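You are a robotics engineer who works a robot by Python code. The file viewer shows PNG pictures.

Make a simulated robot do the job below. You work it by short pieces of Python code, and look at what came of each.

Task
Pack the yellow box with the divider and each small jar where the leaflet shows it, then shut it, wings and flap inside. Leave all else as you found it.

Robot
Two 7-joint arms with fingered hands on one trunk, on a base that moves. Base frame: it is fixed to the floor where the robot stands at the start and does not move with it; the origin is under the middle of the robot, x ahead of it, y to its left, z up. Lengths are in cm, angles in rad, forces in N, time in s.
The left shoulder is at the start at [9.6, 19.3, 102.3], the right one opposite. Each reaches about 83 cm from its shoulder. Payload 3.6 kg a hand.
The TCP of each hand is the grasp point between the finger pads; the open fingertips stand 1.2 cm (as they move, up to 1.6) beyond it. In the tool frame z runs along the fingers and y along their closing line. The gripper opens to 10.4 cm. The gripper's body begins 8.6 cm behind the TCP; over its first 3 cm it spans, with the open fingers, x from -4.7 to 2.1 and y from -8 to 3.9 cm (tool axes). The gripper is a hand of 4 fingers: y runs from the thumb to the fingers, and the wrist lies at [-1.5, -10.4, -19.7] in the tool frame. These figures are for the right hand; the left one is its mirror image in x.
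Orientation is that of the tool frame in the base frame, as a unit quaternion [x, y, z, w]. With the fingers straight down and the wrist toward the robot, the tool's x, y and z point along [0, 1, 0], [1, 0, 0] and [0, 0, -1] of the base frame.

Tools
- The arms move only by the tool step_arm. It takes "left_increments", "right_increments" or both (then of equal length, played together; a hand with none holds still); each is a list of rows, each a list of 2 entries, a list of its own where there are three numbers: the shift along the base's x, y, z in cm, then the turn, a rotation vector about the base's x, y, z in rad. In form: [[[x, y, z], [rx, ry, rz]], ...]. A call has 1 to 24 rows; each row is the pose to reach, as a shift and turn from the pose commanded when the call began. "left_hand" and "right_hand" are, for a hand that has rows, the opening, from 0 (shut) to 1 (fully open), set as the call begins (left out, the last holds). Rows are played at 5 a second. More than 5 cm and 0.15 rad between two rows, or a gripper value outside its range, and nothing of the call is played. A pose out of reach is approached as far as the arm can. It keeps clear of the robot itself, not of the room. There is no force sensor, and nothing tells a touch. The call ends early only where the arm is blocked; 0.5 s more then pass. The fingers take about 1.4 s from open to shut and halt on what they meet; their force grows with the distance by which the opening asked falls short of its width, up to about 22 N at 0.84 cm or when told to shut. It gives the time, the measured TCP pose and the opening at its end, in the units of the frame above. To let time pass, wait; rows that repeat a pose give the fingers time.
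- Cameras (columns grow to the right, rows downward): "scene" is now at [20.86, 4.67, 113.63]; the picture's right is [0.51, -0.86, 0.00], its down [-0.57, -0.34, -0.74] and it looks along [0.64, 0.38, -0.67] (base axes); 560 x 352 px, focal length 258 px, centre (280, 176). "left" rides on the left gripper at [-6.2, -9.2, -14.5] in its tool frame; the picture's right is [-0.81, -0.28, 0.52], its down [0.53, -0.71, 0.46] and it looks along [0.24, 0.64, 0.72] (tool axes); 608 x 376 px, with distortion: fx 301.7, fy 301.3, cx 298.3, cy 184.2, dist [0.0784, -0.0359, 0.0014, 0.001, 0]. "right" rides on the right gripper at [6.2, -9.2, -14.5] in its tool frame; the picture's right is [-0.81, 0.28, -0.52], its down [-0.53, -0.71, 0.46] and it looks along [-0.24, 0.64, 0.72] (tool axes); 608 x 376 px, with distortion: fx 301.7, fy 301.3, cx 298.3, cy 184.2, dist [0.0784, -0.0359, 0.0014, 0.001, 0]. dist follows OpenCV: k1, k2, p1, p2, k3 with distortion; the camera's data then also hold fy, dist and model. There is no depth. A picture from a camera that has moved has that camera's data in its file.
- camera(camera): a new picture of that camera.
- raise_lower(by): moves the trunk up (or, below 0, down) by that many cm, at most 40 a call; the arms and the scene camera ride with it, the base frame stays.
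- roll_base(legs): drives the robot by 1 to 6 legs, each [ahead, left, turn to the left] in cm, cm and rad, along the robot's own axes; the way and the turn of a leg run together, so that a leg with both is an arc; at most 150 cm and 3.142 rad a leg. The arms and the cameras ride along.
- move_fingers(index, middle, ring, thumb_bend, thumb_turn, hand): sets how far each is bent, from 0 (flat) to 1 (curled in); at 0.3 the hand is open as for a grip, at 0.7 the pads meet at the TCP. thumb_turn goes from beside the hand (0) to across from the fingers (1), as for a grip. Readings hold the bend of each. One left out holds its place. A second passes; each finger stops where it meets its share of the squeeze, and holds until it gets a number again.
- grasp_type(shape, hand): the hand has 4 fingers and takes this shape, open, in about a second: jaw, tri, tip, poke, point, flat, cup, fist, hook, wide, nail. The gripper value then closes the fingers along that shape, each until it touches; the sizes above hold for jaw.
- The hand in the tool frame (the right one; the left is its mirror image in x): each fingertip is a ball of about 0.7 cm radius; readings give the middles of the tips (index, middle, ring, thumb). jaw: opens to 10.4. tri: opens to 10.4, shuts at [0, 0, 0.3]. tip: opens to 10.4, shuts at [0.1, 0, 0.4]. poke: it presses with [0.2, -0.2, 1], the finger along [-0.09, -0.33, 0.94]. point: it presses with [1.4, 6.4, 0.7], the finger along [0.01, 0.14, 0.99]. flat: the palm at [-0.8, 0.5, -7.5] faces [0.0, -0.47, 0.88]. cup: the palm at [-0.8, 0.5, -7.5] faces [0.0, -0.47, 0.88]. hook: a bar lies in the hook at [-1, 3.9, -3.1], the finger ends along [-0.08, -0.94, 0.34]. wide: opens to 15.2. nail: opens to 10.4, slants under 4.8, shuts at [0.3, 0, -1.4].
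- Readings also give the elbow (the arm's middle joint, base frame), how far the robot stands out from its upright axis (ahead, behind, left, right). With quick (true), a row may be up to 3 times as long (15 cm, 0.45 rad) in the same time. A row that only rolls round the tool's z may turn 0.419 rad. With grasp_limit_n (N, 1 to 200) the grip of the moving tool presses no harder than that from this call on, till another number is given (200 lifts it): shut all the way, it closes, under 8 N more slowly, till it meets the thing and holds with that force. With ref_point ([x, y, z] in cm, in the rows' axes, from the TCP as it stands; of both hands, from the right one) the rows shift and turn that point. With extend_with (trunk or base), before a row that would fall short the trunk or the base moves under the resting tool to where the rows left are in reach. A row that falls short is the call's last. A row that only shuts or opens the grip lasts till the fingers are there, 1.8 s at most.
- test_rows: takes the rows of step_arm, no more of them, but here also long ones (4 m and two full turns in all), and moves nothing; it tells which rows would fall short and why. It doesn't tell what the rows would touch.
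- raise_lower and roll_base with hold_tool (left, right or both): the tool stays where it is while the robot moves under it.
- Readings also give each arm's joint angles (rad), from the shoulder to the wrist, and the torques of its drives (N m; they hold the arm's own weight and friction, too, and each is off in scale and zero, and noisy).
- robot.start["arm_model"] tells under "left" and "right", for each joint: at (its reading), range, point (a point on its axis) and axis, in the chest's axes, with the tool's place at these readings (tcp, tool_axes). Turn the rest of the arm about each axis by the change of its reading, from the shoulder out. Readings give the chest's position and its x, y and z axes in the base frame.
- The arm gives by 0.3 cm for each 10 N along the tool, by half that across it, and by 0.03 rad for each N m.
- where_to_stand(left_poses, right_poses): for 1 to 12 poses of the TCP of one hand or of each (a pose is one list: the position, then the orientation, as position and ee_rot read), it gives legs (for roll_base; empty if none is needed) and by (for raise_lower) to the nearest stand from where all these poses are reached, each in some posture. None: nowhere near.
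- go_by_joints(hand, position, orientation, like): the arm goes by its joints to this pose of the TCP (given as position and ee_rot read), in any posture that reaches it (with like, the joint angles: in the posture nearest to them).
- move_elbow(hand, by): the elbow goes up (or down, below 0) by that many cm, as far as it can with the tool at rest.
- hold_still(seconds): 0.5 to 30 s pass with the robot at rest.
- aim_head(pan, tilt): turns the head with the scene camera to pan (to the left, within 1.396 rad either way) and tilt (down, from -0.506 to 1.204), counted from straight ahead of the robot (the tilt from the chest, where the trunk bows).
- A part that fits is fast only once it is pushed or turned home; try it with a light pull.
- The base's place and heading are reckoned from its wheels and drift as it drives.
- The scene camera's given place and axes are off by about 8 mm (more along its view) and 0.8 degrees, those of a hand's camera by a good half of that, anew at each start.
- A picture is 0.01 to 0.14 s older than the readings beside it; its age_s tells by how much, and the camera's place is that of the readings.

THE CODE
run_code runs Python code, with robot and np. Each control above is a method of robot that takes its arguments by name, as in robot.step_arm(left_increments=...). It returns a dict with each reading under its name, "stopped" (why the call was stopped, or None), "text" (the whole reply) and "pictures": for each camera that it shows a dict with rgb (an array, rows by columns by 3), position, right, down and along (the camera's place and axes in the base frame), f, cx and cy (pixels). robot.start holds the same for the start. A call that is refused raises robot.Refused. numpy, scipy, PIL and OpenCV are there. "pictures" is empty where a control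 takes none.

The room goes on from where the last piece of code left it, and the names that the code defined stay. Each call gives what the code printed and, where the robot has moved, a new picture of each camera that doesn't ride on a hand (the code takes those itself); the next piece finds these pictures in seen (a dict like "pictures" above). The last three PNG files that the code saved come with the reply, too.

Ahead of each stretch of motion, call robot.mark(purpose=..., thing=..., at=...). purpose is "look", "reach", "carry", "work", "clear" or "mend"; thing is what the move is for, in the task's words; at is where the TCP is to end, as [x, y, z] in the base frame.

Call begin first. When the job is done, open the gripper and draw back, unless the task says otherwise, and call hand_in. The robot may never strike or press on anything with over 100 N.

Request:
begin()

```text
The code runs in /workdir/runs/start0.
time_s: 0.0
left_position: [37.82, 44.12, 93.99]
left_ee_rot: [0.708, 0.707, 0.0, 0.001]
left_finger_gap: 10.39
left_shape: jaw
left_bend: [0.3, 0.3, 0.3, 0.3, 0.97]
left_fingertips: [[-0.64, 5.84, 0.29], [1.11, 5.86, 0.41], [2.78, 6.03, 0.01], [-0.04, -5.88, 0.24]]
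left_joint angles: [0.033, 1.216, 1.283, 2.147, 1.485, -1.639, 0.234]
left_joint torques: [2.48, 12.12, 6.73, 1.12, -0.26, 0.6, 0.22]
left_elbow: [5.87, 49.69, 95.14]
right_position: [41.95, 2.04, 92.31]
right_ee_rot: [0.708, 0.707, 0.0, -0.001]
right_finger_gap: 10.36
right_shape: jaw
right_bend: [0.3, 0.3, 0.3, 0.3, 0.97]
right_fingertips: [[0.6, 5.82, 0.3], [-1.09, 5.89, 0.38], [-2.78, 5.89, 0.01], [0.05, -5.87, 0.2]]
right_joint angles: [2.29, 0.316, -1.267, 2.251, -1.95, 1.976, -1.368]
right_joint torques: [12.05, 0.22, 6.2, -1.59, -0.71, 0.05, 0.08]
right_elbow: [40.13, -26.33, 105.62]
trunk travel left (down, up): [-25.0, 28.6]
robot x, y, heading: [-0.17, 0.17, -0.003]
stands out: [49.6, 29.2, 55.7, 33.3]
chest position: [7.95, 0.04, 103.51]
chest axes: [[0.8012, 0.0, -0.5984], [0.0, 1.0, 0.0], [0.5984, 0.0, 0.8012]]
head pan, tilt: [0.538, 0.733]
at 0 s; pictures: scene
```

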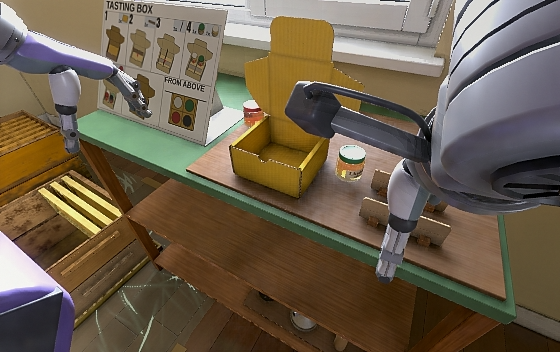

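```python
from PIL import Image
import json
print({k:v for k,v in robot.start.items() if k not in ('pictures','text','arm_model')})
print(robot.start['arm_model'])
def save(p,name,scale=2):
    im=Image.fromarray(p['rgb']); im=im.resize((im.width*scale,im.height*scale),Image.LANCZOS); im.save(name)
P={}
for c in ['scene','left','right']:
    r=robot.camera(camera=c); p=r['pictures'][c]; P[c+'0']=p
    print(c,{k:v for k,v in p.items() if k!='rgb'})
    save(p,c+'.png',3 if c=='scene' else 2)
```

```text
{'stopped': None, 'time_s': 0.0, 'left_position': [37.82, 44.12, 93.99], 'left_ee_rot': [0.708, 0.707, 0.0, 0.001], 'left_finger_gap': 10.39, 'left_shape': 'jaw', 'left_bend': [0.3, 0.3, 0.3, 0.3, 0.97], 'left_fingertips': [[-0.64, 5.84, 0.29], [1.11, 5.86, 0.41], [2.78, 6.03, 0.01], [-0.04, -5.88, 0.24]], 'left_joint angles': [0.033, 1.216, 1.283, 2.147, 1.485, -1.639, 0.234], 'left_joint torques': [2.48, 12.12, 6.73, 1.12, -0.26, 0.6, 0.22], 'left_elbow': [5.87, 49.69, 95.14], 'right_position': [41.95, 2.04, 92.31], 'right_ee_rot': [0.708, 0.707, 0.0, -0.001], 'right_finger_gap': 10.36, 'right_shape': 'jaw', 'right_bend': [0.3, 0.3, 0.3, 0.3, 0.97], 'right_fingertips': [[0.6, 5.82, 0.3], [-1.09, 5.89, 0.38], [-2.78, 5.89, 0.01], [0.05, -5.87, 0.2]], 'right_joint angles': [2.29, 0.316, -1.267, 2.251, -1.95, 1.976, -1.368], 'right_joint torques': [12.05, 0.22, 6.2, -1.59, -0.71, 0.05, 0.08], 'right_elbow': [40.13, -26.33, 105.62], 'trunk travel left (down, up)': [-25.0, 28.6], 'robot x, y, heading': [-0.17, 0.17, -0.003], 'stands out': [49.6, 29.2, 55.7, 33.3], 'chest position': [7.95, 0.04, 103.51], 'chest axes': [[0.8012, 0.0, -0.5984], [0.0, 1.0, 0.0], [0.5984, 0.0, 0.8012]], 'head pan, tilt': [0.538, 0.733]}
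{'left': {'at': [0.03386, 1.21702, 1.28299, 2.14623, 1.48597, -1.63886, 0.2344], 'range': [[-1.15192, 2.96706], [-0.40143, 2.56563], [-2.56563, 2.56563], [0.03491, 2.51327], [-2.86234, 2.86234], [-2.00713, 2.00713], [-3.00197, 3.00197]], 'point': [[2.0, 12.46, 0.0], [2.0, 19.26, 0.0], [2.11, 28.04, -3.24], [3.1, 49.5, -8.15], [5.43, 50.18, 1.2], [9.47, 45.64, 19.82], [14.75, 45.64, 18.28]], 'axis': [[0.0, -1.0, 0.0], [0.9994, 0.0, 0.0338], [-0.0117, -0.9381, 0.3463], [0.9673, -0.0983, -0.2337], [-0.2061, 0.2318, -0.9507], [-0.0652, -0.9726, -0.223], [-0.9601, 0.0002, 0.2797]], 'slides': [False, False, False, False, False, False, False], 'tcp': [29.64, 44.14, 10.27], 'tool_axes': [[0.0002, 1.0, 0.0], [0.8012, -0.0002, 0.5984], [0.5984, -0.0001, -0.8012]]}, 'right': {'at': [2.28917, 0.31608, -1.26711, 2.25235, -1.94936, 1.97571, -1.36781], 'range': [[-1.15192, 2.96706], [-0.40143, 2.56563], [-2.56563, 2.56563], [0.03491, 2.51327], [-2.86234, 2.86234], [-2.00713, 2.00713], [-3.00197, 3.00197]], 'point': [[2.0, -12.46, 0.0], [2.0, -19.26, 0.0], [8.7, -22.17, 5.86], [24.4, -26.32, 20.74], [22.11, -17.06, 22.31], [13.68, 0.57, 20.98], [18.96, 0.57, 19.45]], 'axis': [[0.0, -1.0, 0.0], [0.6582, 0.0, -0.7529], [0.7156, -0.3109, 0.6256], [-0.698, -0.2842, 0.6573], [-0.4302, 0.9002, -0.0676], [-0.2739, -0.2015, -0.9404], [0.9601, 0.0001, -0.2797]], 'slides': [False, False, False, False, False, False, False], 'tcp': [33.86, 2.07, 11.43], 'tool_axes': [[-0.0001, 1.0, 0.0001], [0.8011, 0.0, 0.5985], [0.5985, 0.0001, -0.8011]]}}
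scene {'position': array([ 20.86,   4.67, 113.63]), 'right': array([ 0.5117, -0.8592,  0.    ]), 'down': array([-0.575 , -0.3424, -0.7431]), 'along': array([ 0.6384,  0.3802, -0.6692]), 'f': 258.2, 'cx': 280.0, 'cy': 176.0, 'age_s': 0.025}
left {'position': array([ 28.78,  37.99, 108.31]), 'right': array([-0.2754, -0.8102, -0.5173]), 'down': array([-0.7143,  0.5327, -0.454 ]), 'along': array([ 0.6433,  0.2445, -0.7255]), 'f': 301.7, 'cx': 298.3, 'cy': 184.2, 'fy': 301.3, 'dist': array([ 0.0784, -0.0359,  0.0014,  0.001 ,  0.    ]), 'model': 'radial', 'age_s': 0.025}
right {'position': array([ 32.75,   8.31, 106.81]), 'right': array([ 0.2759, -0.8106,  0.5166]), 'down': array([-0.7116, -0.5336, -0.4571]), 'along': array([ 0.6461, -0.2414, -0.724 ]), 'f': 301.7, 'cx': 298.3, 'cy': 184.2, 'fy': 301.3, 'dist': array([ 0.0784, -0.0359,  0.0014,  0.001 ,  0.    ]), 'model': 'radial', 'age_s': 0.049}
at 0 s; pictures: scene.png, left.png, right.png
```

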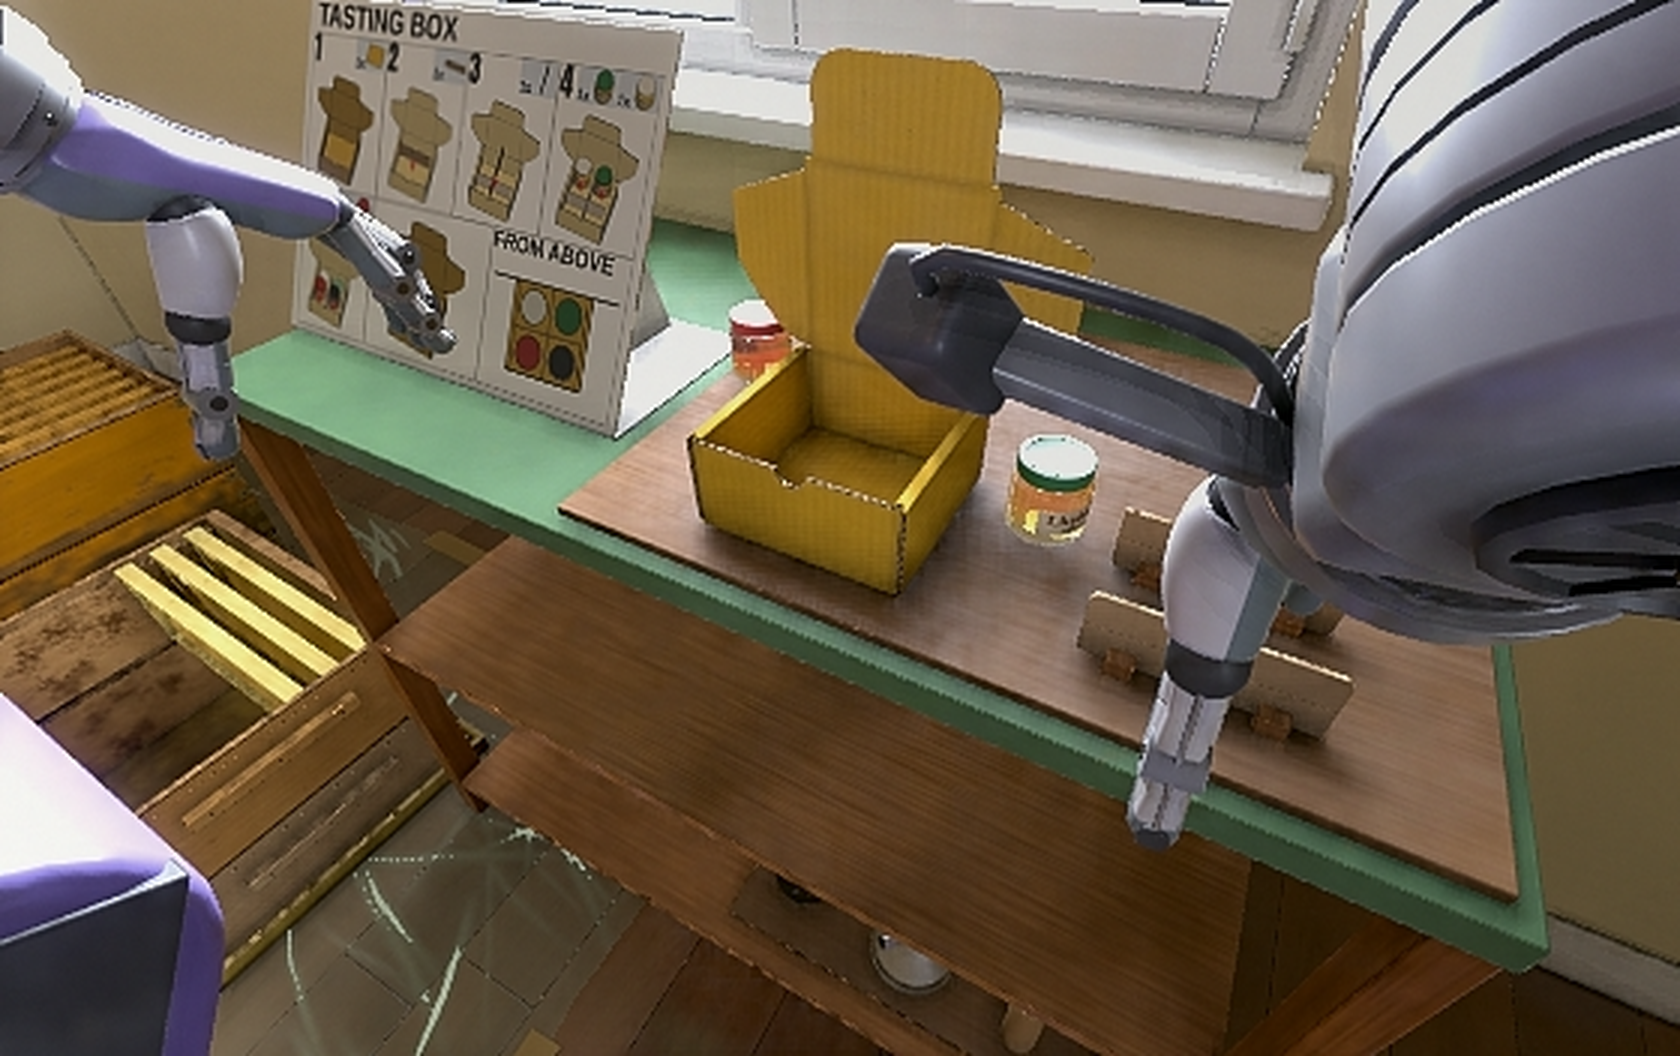

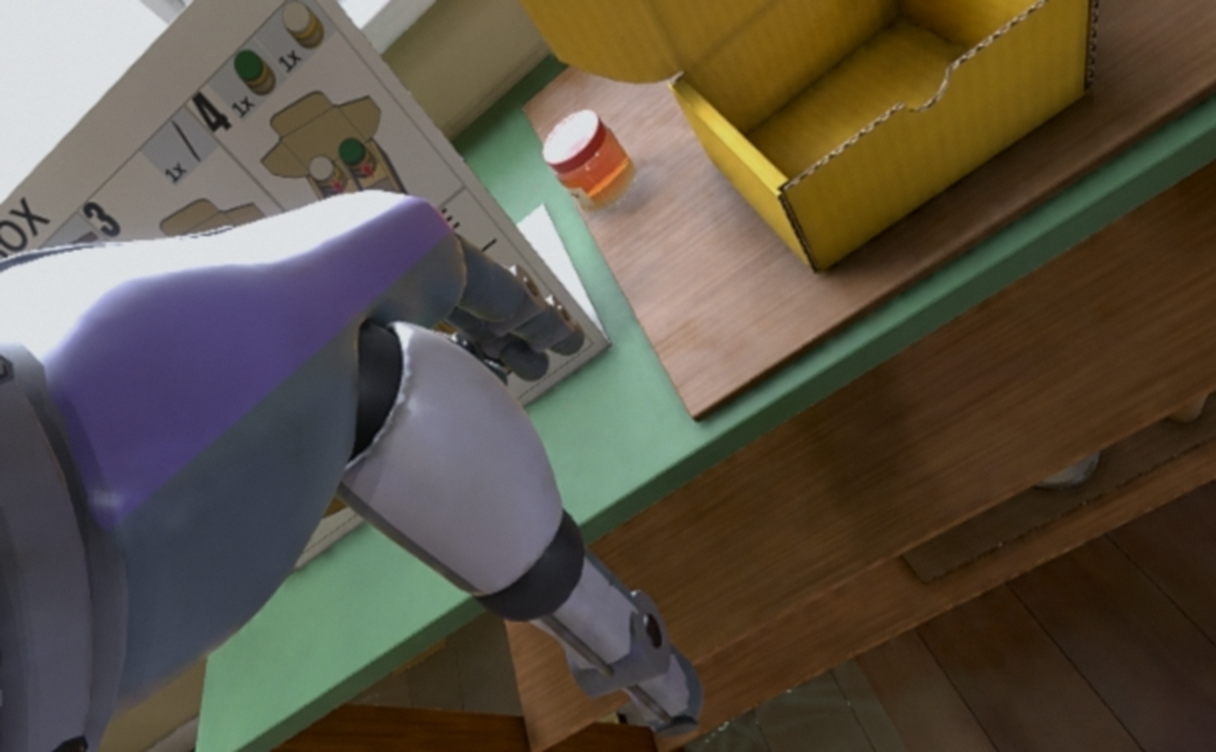

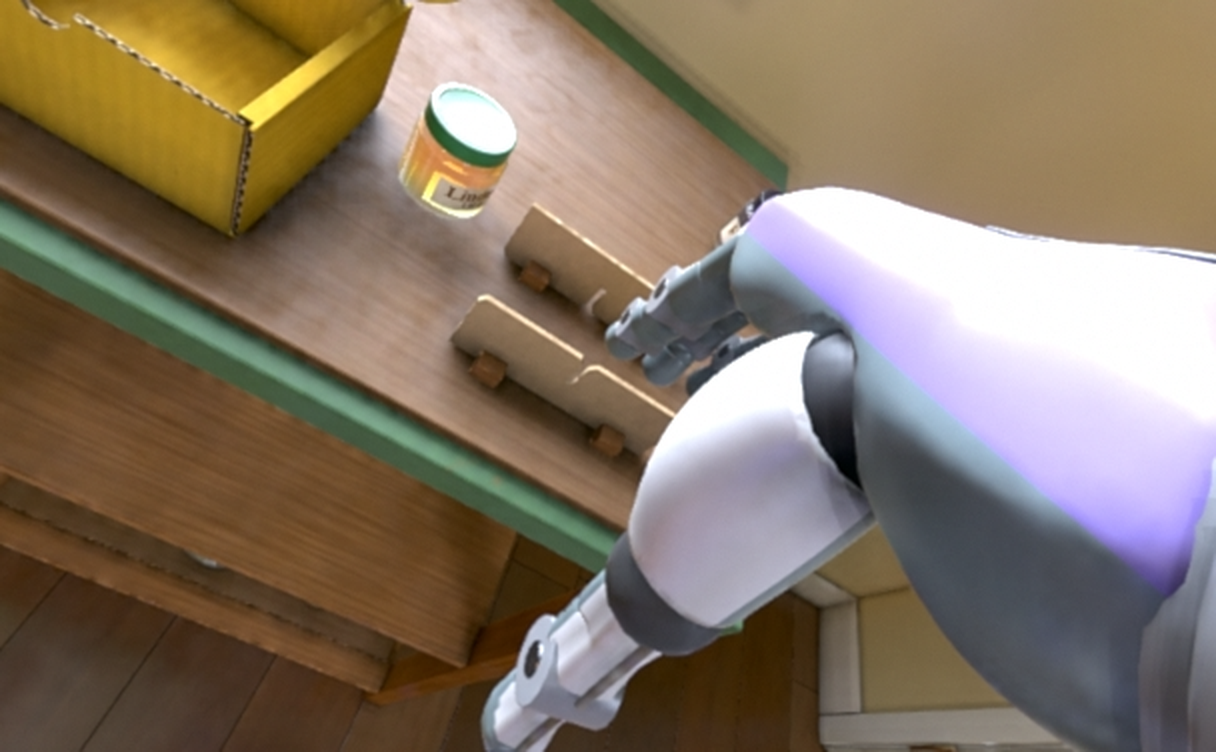

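```python
def crop(p,box,name,scale=6):
    im=Image.fromarray(p['rgb']).crop(box); im=im.resize((im.width*scale,im.height*scale),Image.BICUBIC); im.save(name)
crop(P['scene0'],(90,0,240,150),'a.png',8)
crop(P['scene0'],(220,0,400,210),'b.png',6)
crop(P['right0'],(180,20,420,250),'c.png',5)
```

```text
at 0 s; pictures: a.png, b.png, c.png
```

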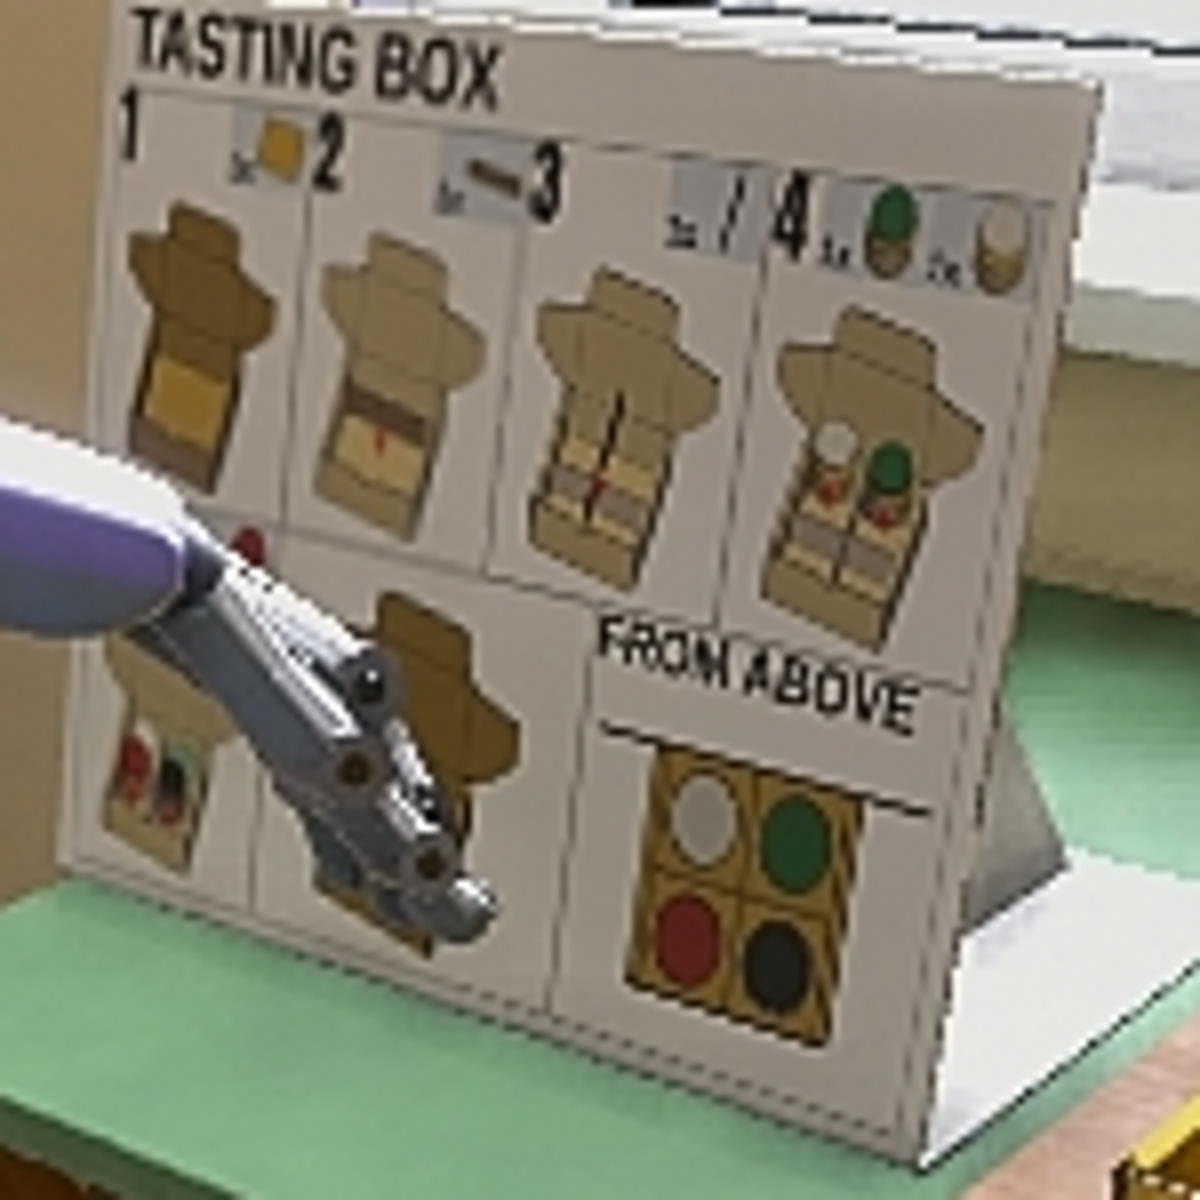

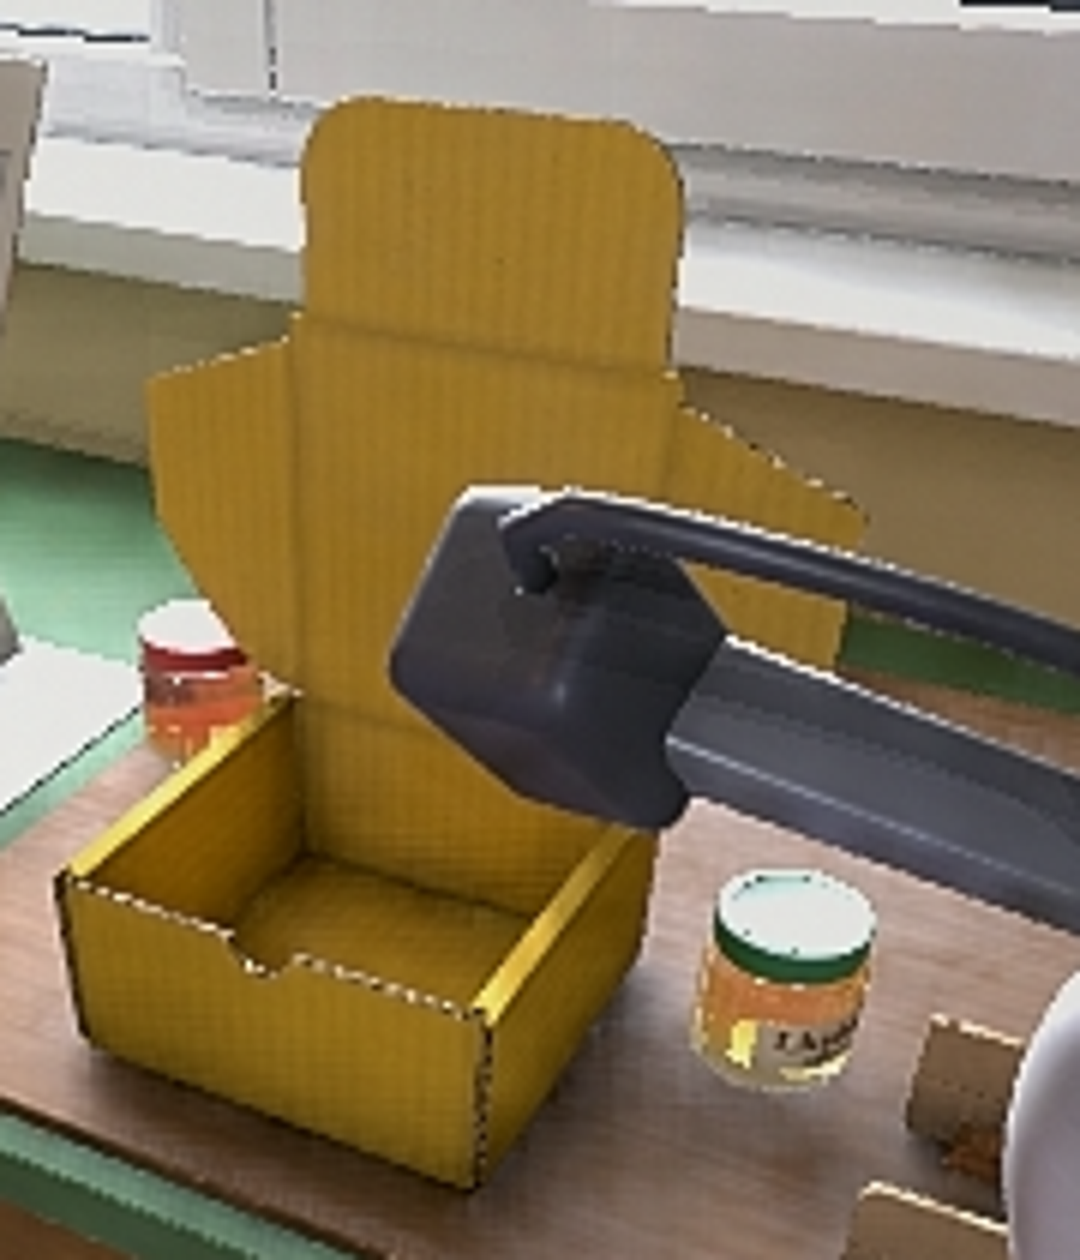

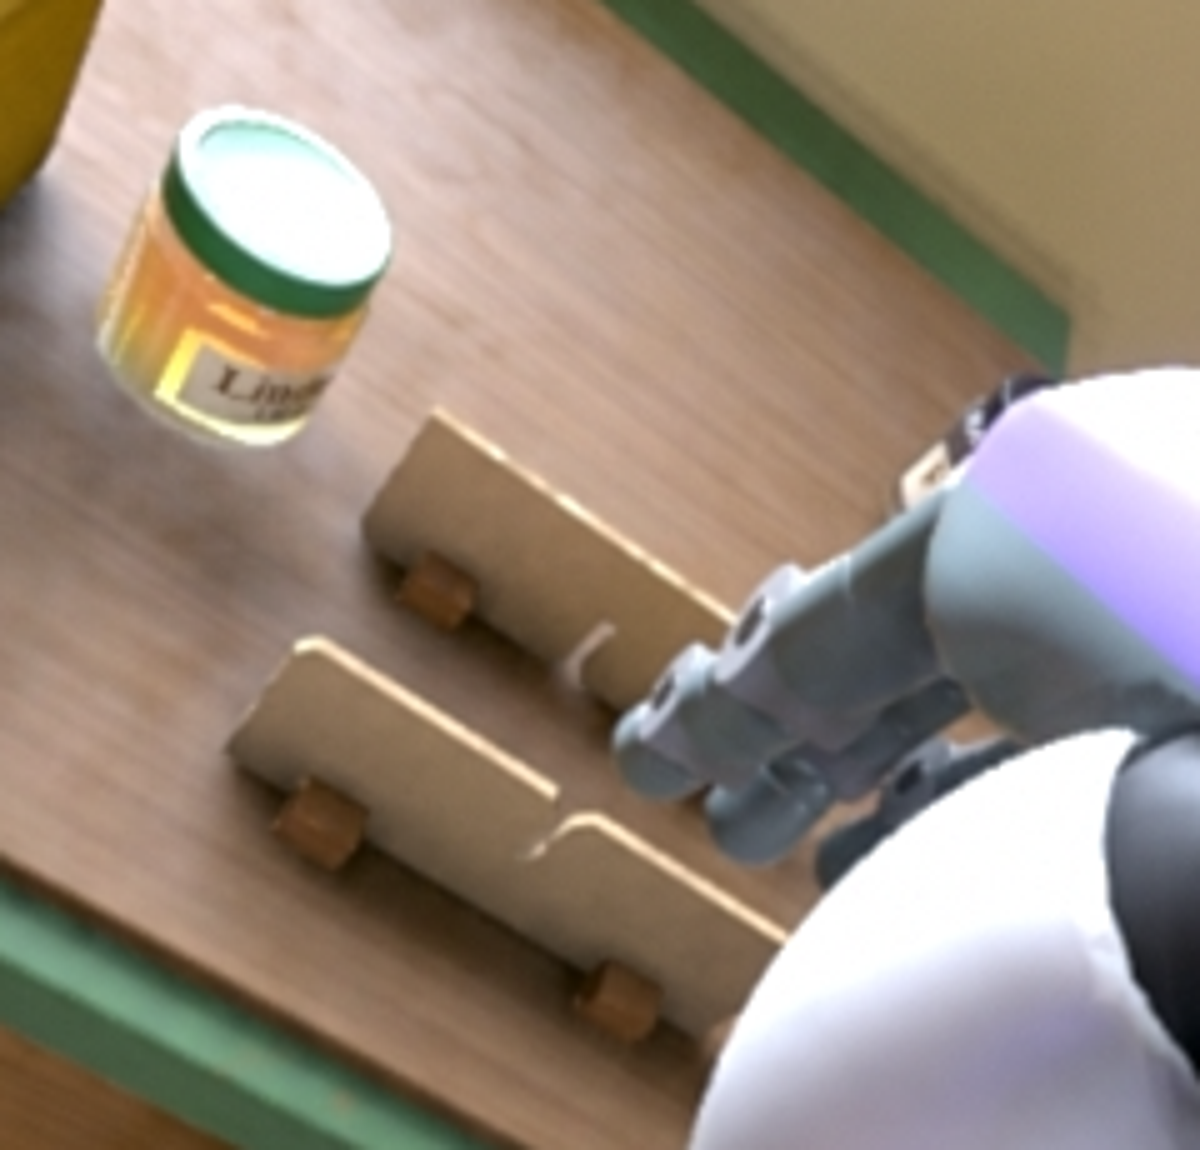

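```python
import cv2
from scipy.spatial.transform import Rotation as R
from scipy.optimize import least_squares
np.set_printoptions(precision=2,suppress=True,linewidth=150)
def Kd(p):
    K=np.array([[p['f'],0,p['cx']],[0,p.get('fy',p['f']),p['cy']],[0,0,1.]]); d=np.array(p.get('dist',np.zeros(5)),float); return K,d
def Rc(p): return np.array([p['right'],p['down'],p['along']],float)
def ray(p,u,v):
    K,d=Kd(p); x=cv2.undistortPoints(np.array([[[u,v]]],float),K,d)[0,0]
    r=Rc(p).T@np.array([x[0],x[1],1]); return np.array(p['position'],float),r/np.linalg.norm(r)
def onz(p,u,v,z):
    o,r=ray(p,u,v); return o+r*(z-o[2])/r[2]
def proj(p,X):
    X=np.atleast_2d(np.array(X,float)); K,d=Kd(p); Xc=(X-p['position'])@Rc(p).T
    return cv2.projectPoints(Xc,np.zeros(3),np.zeros(3),K,d)[0][:,0]
def tri(obs):
    A=np.zeros((3,3));b=np.zeros(3);rs=[]
    for p,u,v in obs:
        o,r=ray(p,u,v);M=np.eye(3)-np.outer(r,r);A+=M;b+=M@o;rs.append((o,M))
    X=np.linalg.solve(A,b); return X,[round(float(np.linalg.norm(M@(X-o))),2) for o,M in rs]
S,L,Rr=P['scene0'],P['left0'],P['right0']
print('FR bottom',tri([(S,298.7,198.3),(Rr,117,118),(L,544,46.5)]))
print('FR top',tri([(S,300.3,169),(Rr,123,60)]))
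print('FL top',tri([(S,230.3,146),(L,390,94.5)]))
print('FL bottom',tri([(S,234,173.5),(L,408,135.5)]))
print('BL top',tri([(S,267,115),(L,336,41)]))
print('board FL',tri([(S,186.5,170),(L,348,208.5)]))
print('green top',tri([(S,352.5,152.5),(Rr,237,59.5)]))
print('red top',tri([(S,252,104.5),(L,285.5,68)]))
print('strip1 TL',tri([(S,365,197.5),(Rr,241,148.5)]))
print('strip2 TL',tri([(S,375.5,169.7),(Rr,267,102.5)]))
```

```text
FR bottom (array([51.52, 18.6 , 78.95]), [0.82, 0.3, 0.54])
FR top (array([59.66, 22.98, 77.64]), [0.42, 0.42])
FL top (array([51.15, 33.38, 85.58]), [0.76, 0.76])
FL bottom (array([51.13, 33.43, 78.6 ]), [0.78, 0.78])
BL top (array([64.62, 33.94, 85.61]), [0.7, 0.7])
board FL (array([47.45, 43.55, 77.72]), [0.73, 0.73])
green top (array([65.25, 13.58, 82.4 ]), [0.63, 0.63])
red top (array([68.9 , 41.22, 84.52]), [0.75, 0.75])
strip1 TL (array([56.19,  7.65, 79.91]), [0.31, 0.31])
strip2 TL (array([61.95,  7.95, 82.53]), [0.56, 0.56])
at 0 s; pictures: none, as the robot has not moved
```

```python
for n,(u,v,z) in dict(crate_a=(75,327,0),crate_b=(161,247,0),leg=(158,270,0),leafBR=(205,145,77.3),leafBL=(98,109,77.3),tabFL=(78,130,77.3),tabFR=(515,317,77.3),boardFR=(506,299,78),boardFL=(186.5,170,78)).items():
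    print(n,onz(S,u,v,z))
for z in (20,30,40): print('crate top',z,onz(S,47,270,z),onz(S,122,216,z))
for n,(u,v,z) in dict(black=(372,112,81),boardBR=(393,95,78)).items(): print(n,onz(Rr,u,v,z))
print(robot.where_to_stand(left_poses=[[69,41,84,0.707,0.707,0,0],[55,29,85,0.707,0.707,0,0]],right_poses=[[55,1,82,0.707,0.707,0,0],[58,26,82,0.707,0.707,0,0],[72,-5,83,0.707,0.707,0,0],[58,26,84,0,1,0,0]]))
```

```text
crate_a [10.14 93.42  0.  ]
crate_b [52.66 93.39  0.  ]
leg [43.51 84.66  0.  ]
leafBR [55.86 46.69 77.3 ]
leafBL [53.42 86.63 77.3 ]
tabFL [43.91 80.02 77.3 ]
tabFR [ 47.56 -15.23  77.3 ]
boardFR [ 49.15 -13.96  78.  ]
boardFL [46.35 42.89 78.  ]
crate top 20 [ 17.6  107.38  20.  ] [ 49.06 106.49  20.  ]
crate top 30 [17.95 96.41 30.  ] [46.05 95.62 30.  ]
crate top 40 [18.3  85.44 40.  ] [43.03 84.74 40.  ]
black [79.19 -8.05 81.  ]
boardBR [ 95.67 -14.21  78.  ]
{'stopped': None, 'text': 'legs: [[7.5, 15.0, 0.0]]\nby: 0.0', 'legs': [[7.5, 15.0, 0.0]], 'by': 0.0, 'pictures': {}}
at 0 s; pictures: scene
```

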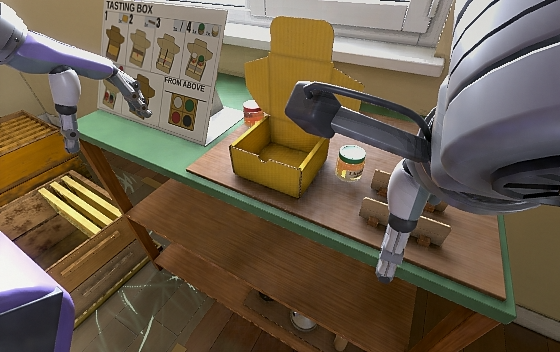

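```python
for n,(u,v,z) in dict(s1BL=(359,215,78),s1BR=(441,246.5,78),s1TL=(365,197.5,82.3),s1TR=(451,226,82.3),s2BL=(371,187,78),s2TL=(375.5,169.7,82.3),s2BR=(444,211,78)).items(): print(n,onz(S,u,v,z))
for n,(u,v,z) in dict(s1BL=(225.5,170,78),s1TL=(241,148,82.3),s1slot=(293.5,181,82.3),s2BL=(252.5,126,78),s2TL=(267,102,82.3),s2slot=(295,159,78),boxFR=(117,118,78),boxBR=(188,55,78)).items(): print(n,onz(Rr,u,v,z))
R0=R.from_matrix(np.array([[0,1,0],[1,0,0],[0,0,-1]]).T)
def ROT(yaw=0,pitch=0,roll=0):
    # degrees: turn of the fingers-down pose about base x (roll), y (pitch), then z (yaw)
    return R.from_euler('xyz',[roll,pitch,yaw],degrees=True)*R0
last=dict(robot.start); CMD={}
def sync(h=None):
    for k in ([h] if h else ['left','right']):
        CMD[k]=(np.array(last[k+'_position'],float),R.from_quat(last[k+'_ee_rot']))
sync()
def upd(r):
    global last
    last.update({k:v for k,v in r.items() if k!='pictures'}); return r
def meas(h): return np.array(last[h+'_position'],float),R.from_quat(last[h+'_ee_rot'])
def show(hs=('left','right')):
    print('t',last.get('time_s'),'stopped',last.get('stopped'))
    for h in hs:
        p,r=meas(h); print(h,p,'rpy',(r*R0.inv()).as_euler('xyz',degrees=True),'cmd',CMD[h][0],'gap',last[h+'_finger_gap'],last[h+'_shape'],'elbow',last[h+'_elbow'],'\n   q',last[h+'_joint angles'],'tips',last[h+'_fingertips'])
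from scipy.interpolate import PchipInterpolator
def path(h,wps,n=None,step=3.0,astep=0.12,ease=True):
    p0,r0=CMD[h]; Ps=[p0];Rs=[r0]
    for w in wps:
        Ps.append(np.array(w[0],float)); Rs.append(w[1] if len(w)>1 and w[1] is not None else Rs[-1])
    V=[(r*r0.inv()).as_rotvec() for r in Rs]
    s=[0]
    for i in range(1,len(Ps)): s.append(s[-1]+max(np.linalg.norm(Ps[i]-Ps[i-1])/step,(Rs[i]*Rs[i-1].inv()).magnitude()/astep,1e-3))
    f=PchipInterpolator(s,np.hstack([Ps,V]))
    auto=n is None
    if auto: n=max(2,int(np.ceil(s[-1]*(1.2 if ease else 1))))
    while True:
        t=np.arange(0,n+1)/n
        if ease: t=0.5*t+0.5*(3*t**2-2*t**3)
        Y=f(t*s[-1])
        dp=np.linalg.norm(np.diff(Y[:,:3],axis=0),axis=1).max(); rr=R.from_rotvec(Y[:,3:]); da=(rr[1:]*rr[:-1].inv()).magnitude().max()
        if (dp<4.9 and da<0.147) or not auto: break
        n+=1
    return [(y[:3],R.from_rotvec(y[3:])*r0) for y in Y[1:]]
def rows(h,poses):
    p0,r0=CMD[h]; return [[(p-p0).tolist(),(r*r0.inv()).as_rotvec().tolist()] for p,r in poses]
def play(left=None,right=None,lh=None,rh=None,**kw):
    n=max(len(left or []),len(right or [])); i=0
    while i<n:
        a=dict(kw)
        for h,ps,g in (('left',left,lh),('right',right,rh)):
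            if ps:
                ps=(ps+[ps[-1]]*n)[i:min(n,i+24)]; a[h+'_increments']=rows(h,ps)
                if g is not None and i==0: a[h+'_hand']=g
        r=upd(robot.step_arm(**a))
        for h,ps in (('left',left),('right',right)):
            if ps: CMD[h]=(ps+[ps[-1]]*n)[min(n,i+24)-1]
        if r['stopped']:
            print('STOPPED',r['stopped']); print(r['text']); return r
        i+=24
    return r
def test(left=None,right=None):
    a={}; n=max(len(left or []),len(right or []))
    for h,ps in (('left',left),('right',right)):
        if ps:
            ps=ps+[ps[-1]]*(n-len(ps))
            if n>24: ps=[ps[int(round(k))] for k in np.linspace(0,n-1,24)]
            a[h+'_increments']=rows(h,ps)
    r=robot.test_rows(**a); print(r['text']); return r
def pic(c,key,scale=2,name=None):
    r=robot.camera(camera=c); p=r['pictures'][c]; upd(r)
    p['state']={k:last[k] for k in last if k.startswith(('left_','right_','head','chest','robot'))}
    P[key]=p; save(p,(name or key)+'.png',scale); return p
for k in ('scene0','left0','right0'): P[k]['state']={k:last[k] for k in last if k.startswith(('left_','right_','head','chest','robot'))}
```

```text
s1BL [53.15  7.66 78.  ]
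s1BR [53.56 -5.5  78.  ]
s1TL [53.39  7.62 82.3 ]
s1TR [54.23 -5.16 82.3 ]
s2BL [61.24  7.86 78.  ]
s2TL [61.36  8.08 82.3 ]
s2BR [61.84 -5.14 78.  ]
s1BL [54.12  7.56 78.  ]
s1TL [54.45  7.55 82.3 ]
s1slot [54.63  0.8  82.3 ]
s2BL [62.66  7.66 78.  ]
s2TL [63.17  7.83 82.3 ]
s2slot [62.02  0.48 78.  ]
boxFR [52.51 19.15 78.  ]
boxBR [66.78 19.34 78.  ]
at 0 s; pictures: none, as the robot has not moved
```

```python
robot.mark(purpose='reach',thing='divider strip with the slot up',at=[54.3,0.9,81.5])
upd(robot.grasp_type(shape='tri',hand='right')); show(['right'])
ps=path('right',[([53,1,93],ROT())])
play(right=ps,rh=0.35); show()
pic('right','right1'); pic('scene','scene1',3)
```

```text
t 0.9 stopped None
right [41.95  2.04 92.31] rpy [ 0.08  0.08 -0.08] cmd [41.95  2.04 92.31] gap 10.19 tri elbow [40.13, -26.33, 105.62] 
   q [2.29, 0.316, -1.267, 2.251, -1.95, 1.976, -1.368] tips [[0.92, 5.85, 0.3], [-0.89, 5.83, 0.45], [-2.4, -0.7, -4.95], [0.05, -5.87, 0.2]]
t 2.4 stopped None
left [37.83 44.12 94.  ] rpy [-0.08 -0.08 -0.08] cmd [37.82 44.12 93.99] gap 10.39 jaw elbow [5.68, 49.27, 94.66] 
   q [0.037, 1.22, 1.286, 2.145, 1.489, -1.642, 0.236] tips [[-0.64, 5.84, 0.29], [1.11, 5.86, 0.41], [2.78, 6.03, 0.01], [-0.04, -5.88, 0.24]]
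right [52.94  1.16 93.02] rpy [-0.    0.16 -0.08] cmd [53.  1. 93.] gap 3.72 tri elbow [38.71, -28.91, 108.59] 
   q [2.423, 0.401, -1.454, 1.915, -1.967, 1.648, -1.669] tips [[0.93, 2.41, 0.43], [-0.82, 2.42, 0.44], [-2.56, -0.69, -5.65], [-0.03, -2.59, 0.31]]
at 2 s; pictures: scene, right1.png, scene1.png
```

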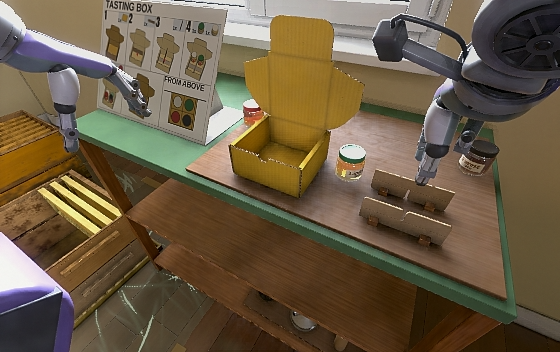

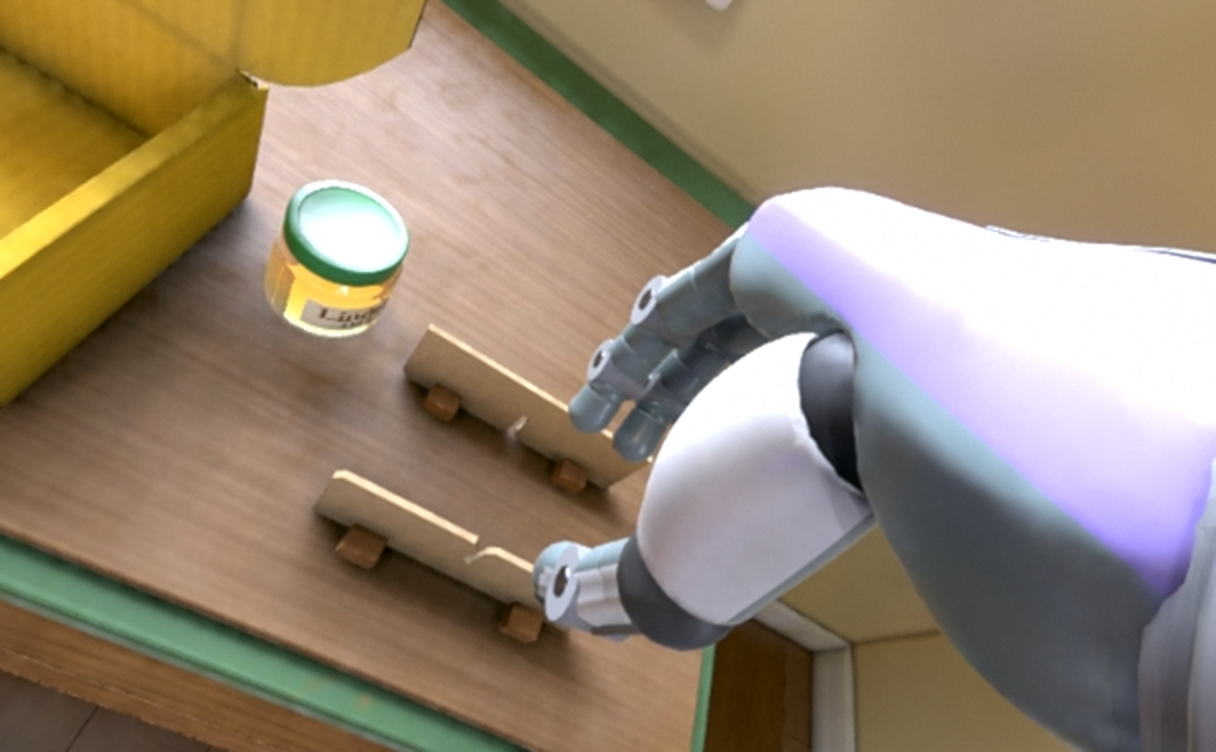

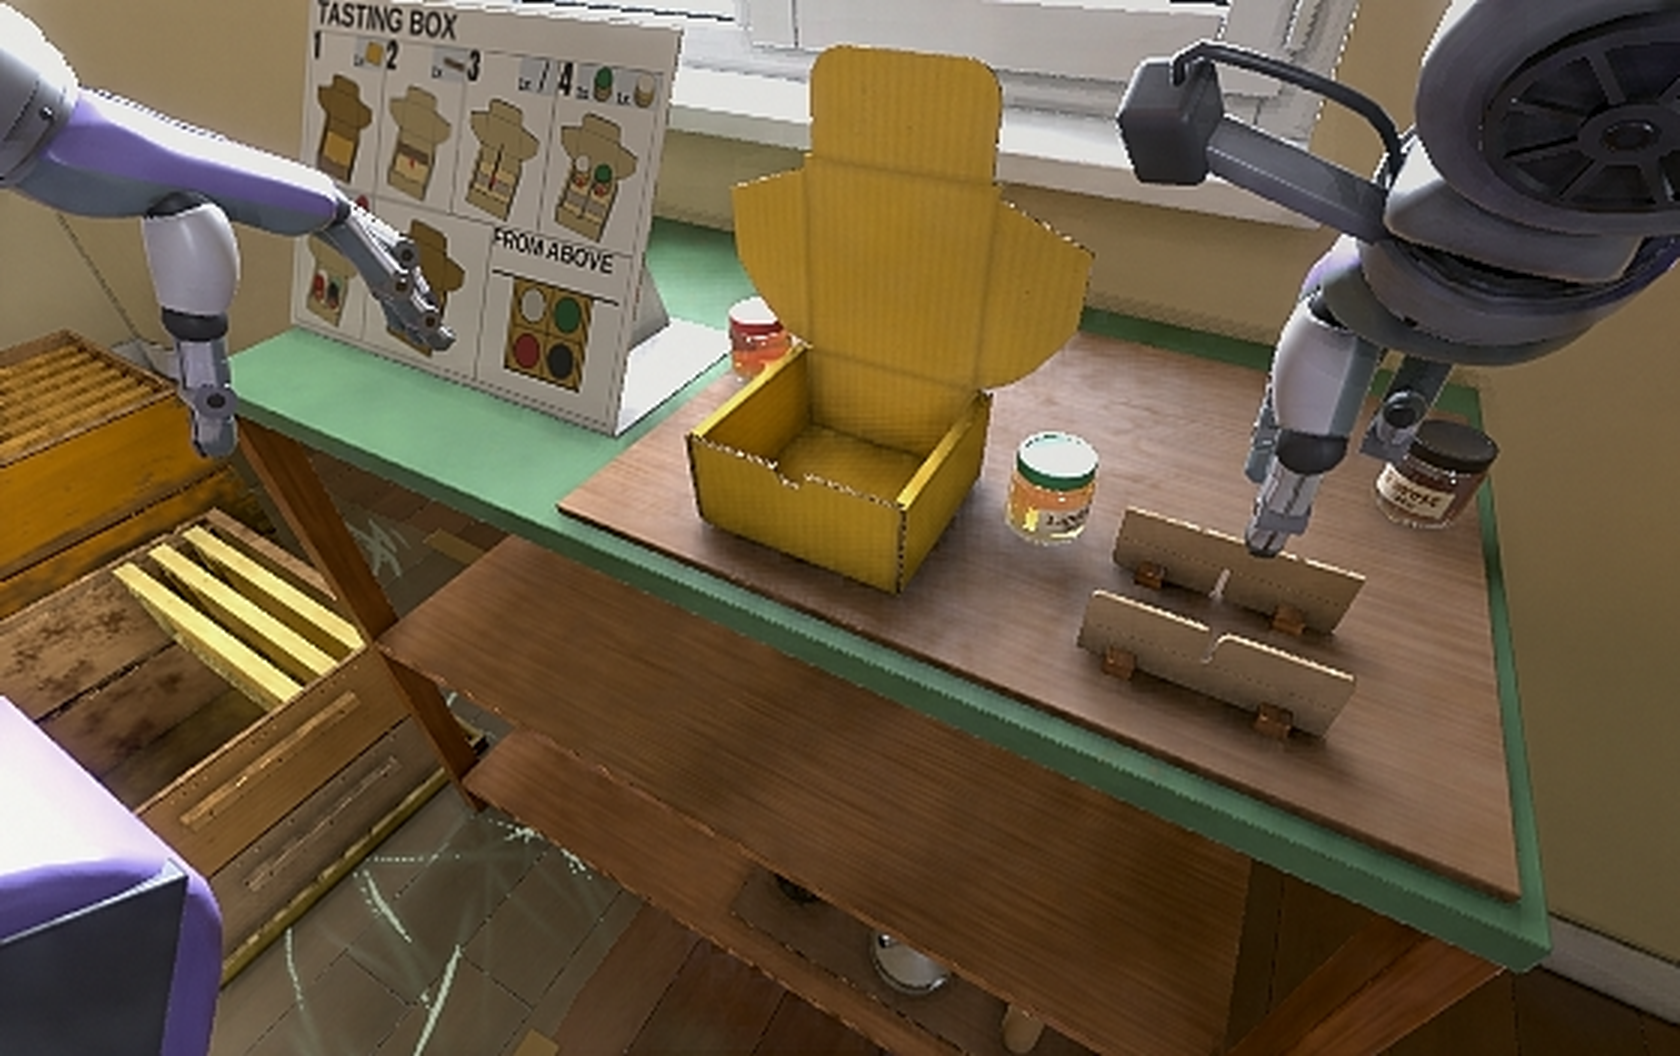

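```python
robot.mark(purpose='reach',thing='stand in front of the yellow box',at=[53,1,93])
r=upd(robot.roll_base(legs=[[7,23,0]],hold_tool='right')); print(r['text']); sync()
robot.mark(purpose='look',thing='yellow box and jars',at=[53,1,93])
r=upd(robot.aim_head(pan=0.0,tilt=0.70)); print(r['head pan, tilt'])
pic('right','right2'); pic('left','left2'); p=pic('scene','scene2',3); print({k:v for k,v in p.items() if k not in('rgb','state')})
```

```text
time_s: 7.9
left_position: [45.15, 67.22, 93.84]
left_ee_rot: [0.708, 0.706, 0.0, 0.001]
left_finger_gap: 10.39
left_shape: jaw
left_bend: [0.3, 0.3, 0.3, 0.3, 0.97]
left_fingertips: [[-0.64, 5.84, 0.29], [1.11, 5.86, 0.41], [2.78, 6.03, 0.01], [-0.04, -5.88, 0.24]]
left_joint angles: [0.03, 1.213, 1.276, 2.149, 1.48, -1.632, 0.232]
left_joint torques: [2.57, 12.31, 6.47, 1.25, -0.22, 0.59, 0.23]
left_elbow: [12.47, 72.57, 95.11]
right_position: [52.99, 1.16, 93.03]
right_ee_rot: [0.708, 0.706, 0.0, -0.001]
right_finger_gap: 3.72
right_shape: tri
right_bend: [0.56, 0.56, 0.95, 0.55, 1.0]
right_fingertips: [[0.9, 2.5, 0.45], [-0.95, 2.51, 0.34], [-2.57, -0.68, -5.51], [-0.03, -2.59, 0.31]]
right_joint angles: [2.363, 1.243, -1.323, 2.367, -1.838, 1.527, -2.03]
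right_joint torques: [7.96, -1.08, 6.0, -2.26, -0.62, -0.28, 0.09]
right_elbow: [29.17, -24.59, 105.26]
trunk travel left (down, up): [-25.3, 28.3]
robot x, y, heading: [7.03, 22.84, -0.001]
stands out: [52.2, 29.1, 55.7, 54.4]
chest position: [15.13, 23.16, 103.69]
chest axes: [[0.8023, -0.0019, -0.5969], [0.0021, 1.0, -0.0003], [0.5969, -0.001, 0.8023]]
head pan, tilt: [0.538, 0.733]
[0.002, 0.702]
{'position': array([ 29.31,  23.15, 114.19]), 'right': array([-0., -1.,  0.]), 'down': array([-0.65,  0.  , -0.76]), 'along': array([ 0.76, -0.  , -0.65]), 'f': 258.2, 'cx': 280.0, 'cy': 176.0, 'age_s': 0.031}
at 9 s; pictures: scene, right2.png, left2.png, scene2.png
```

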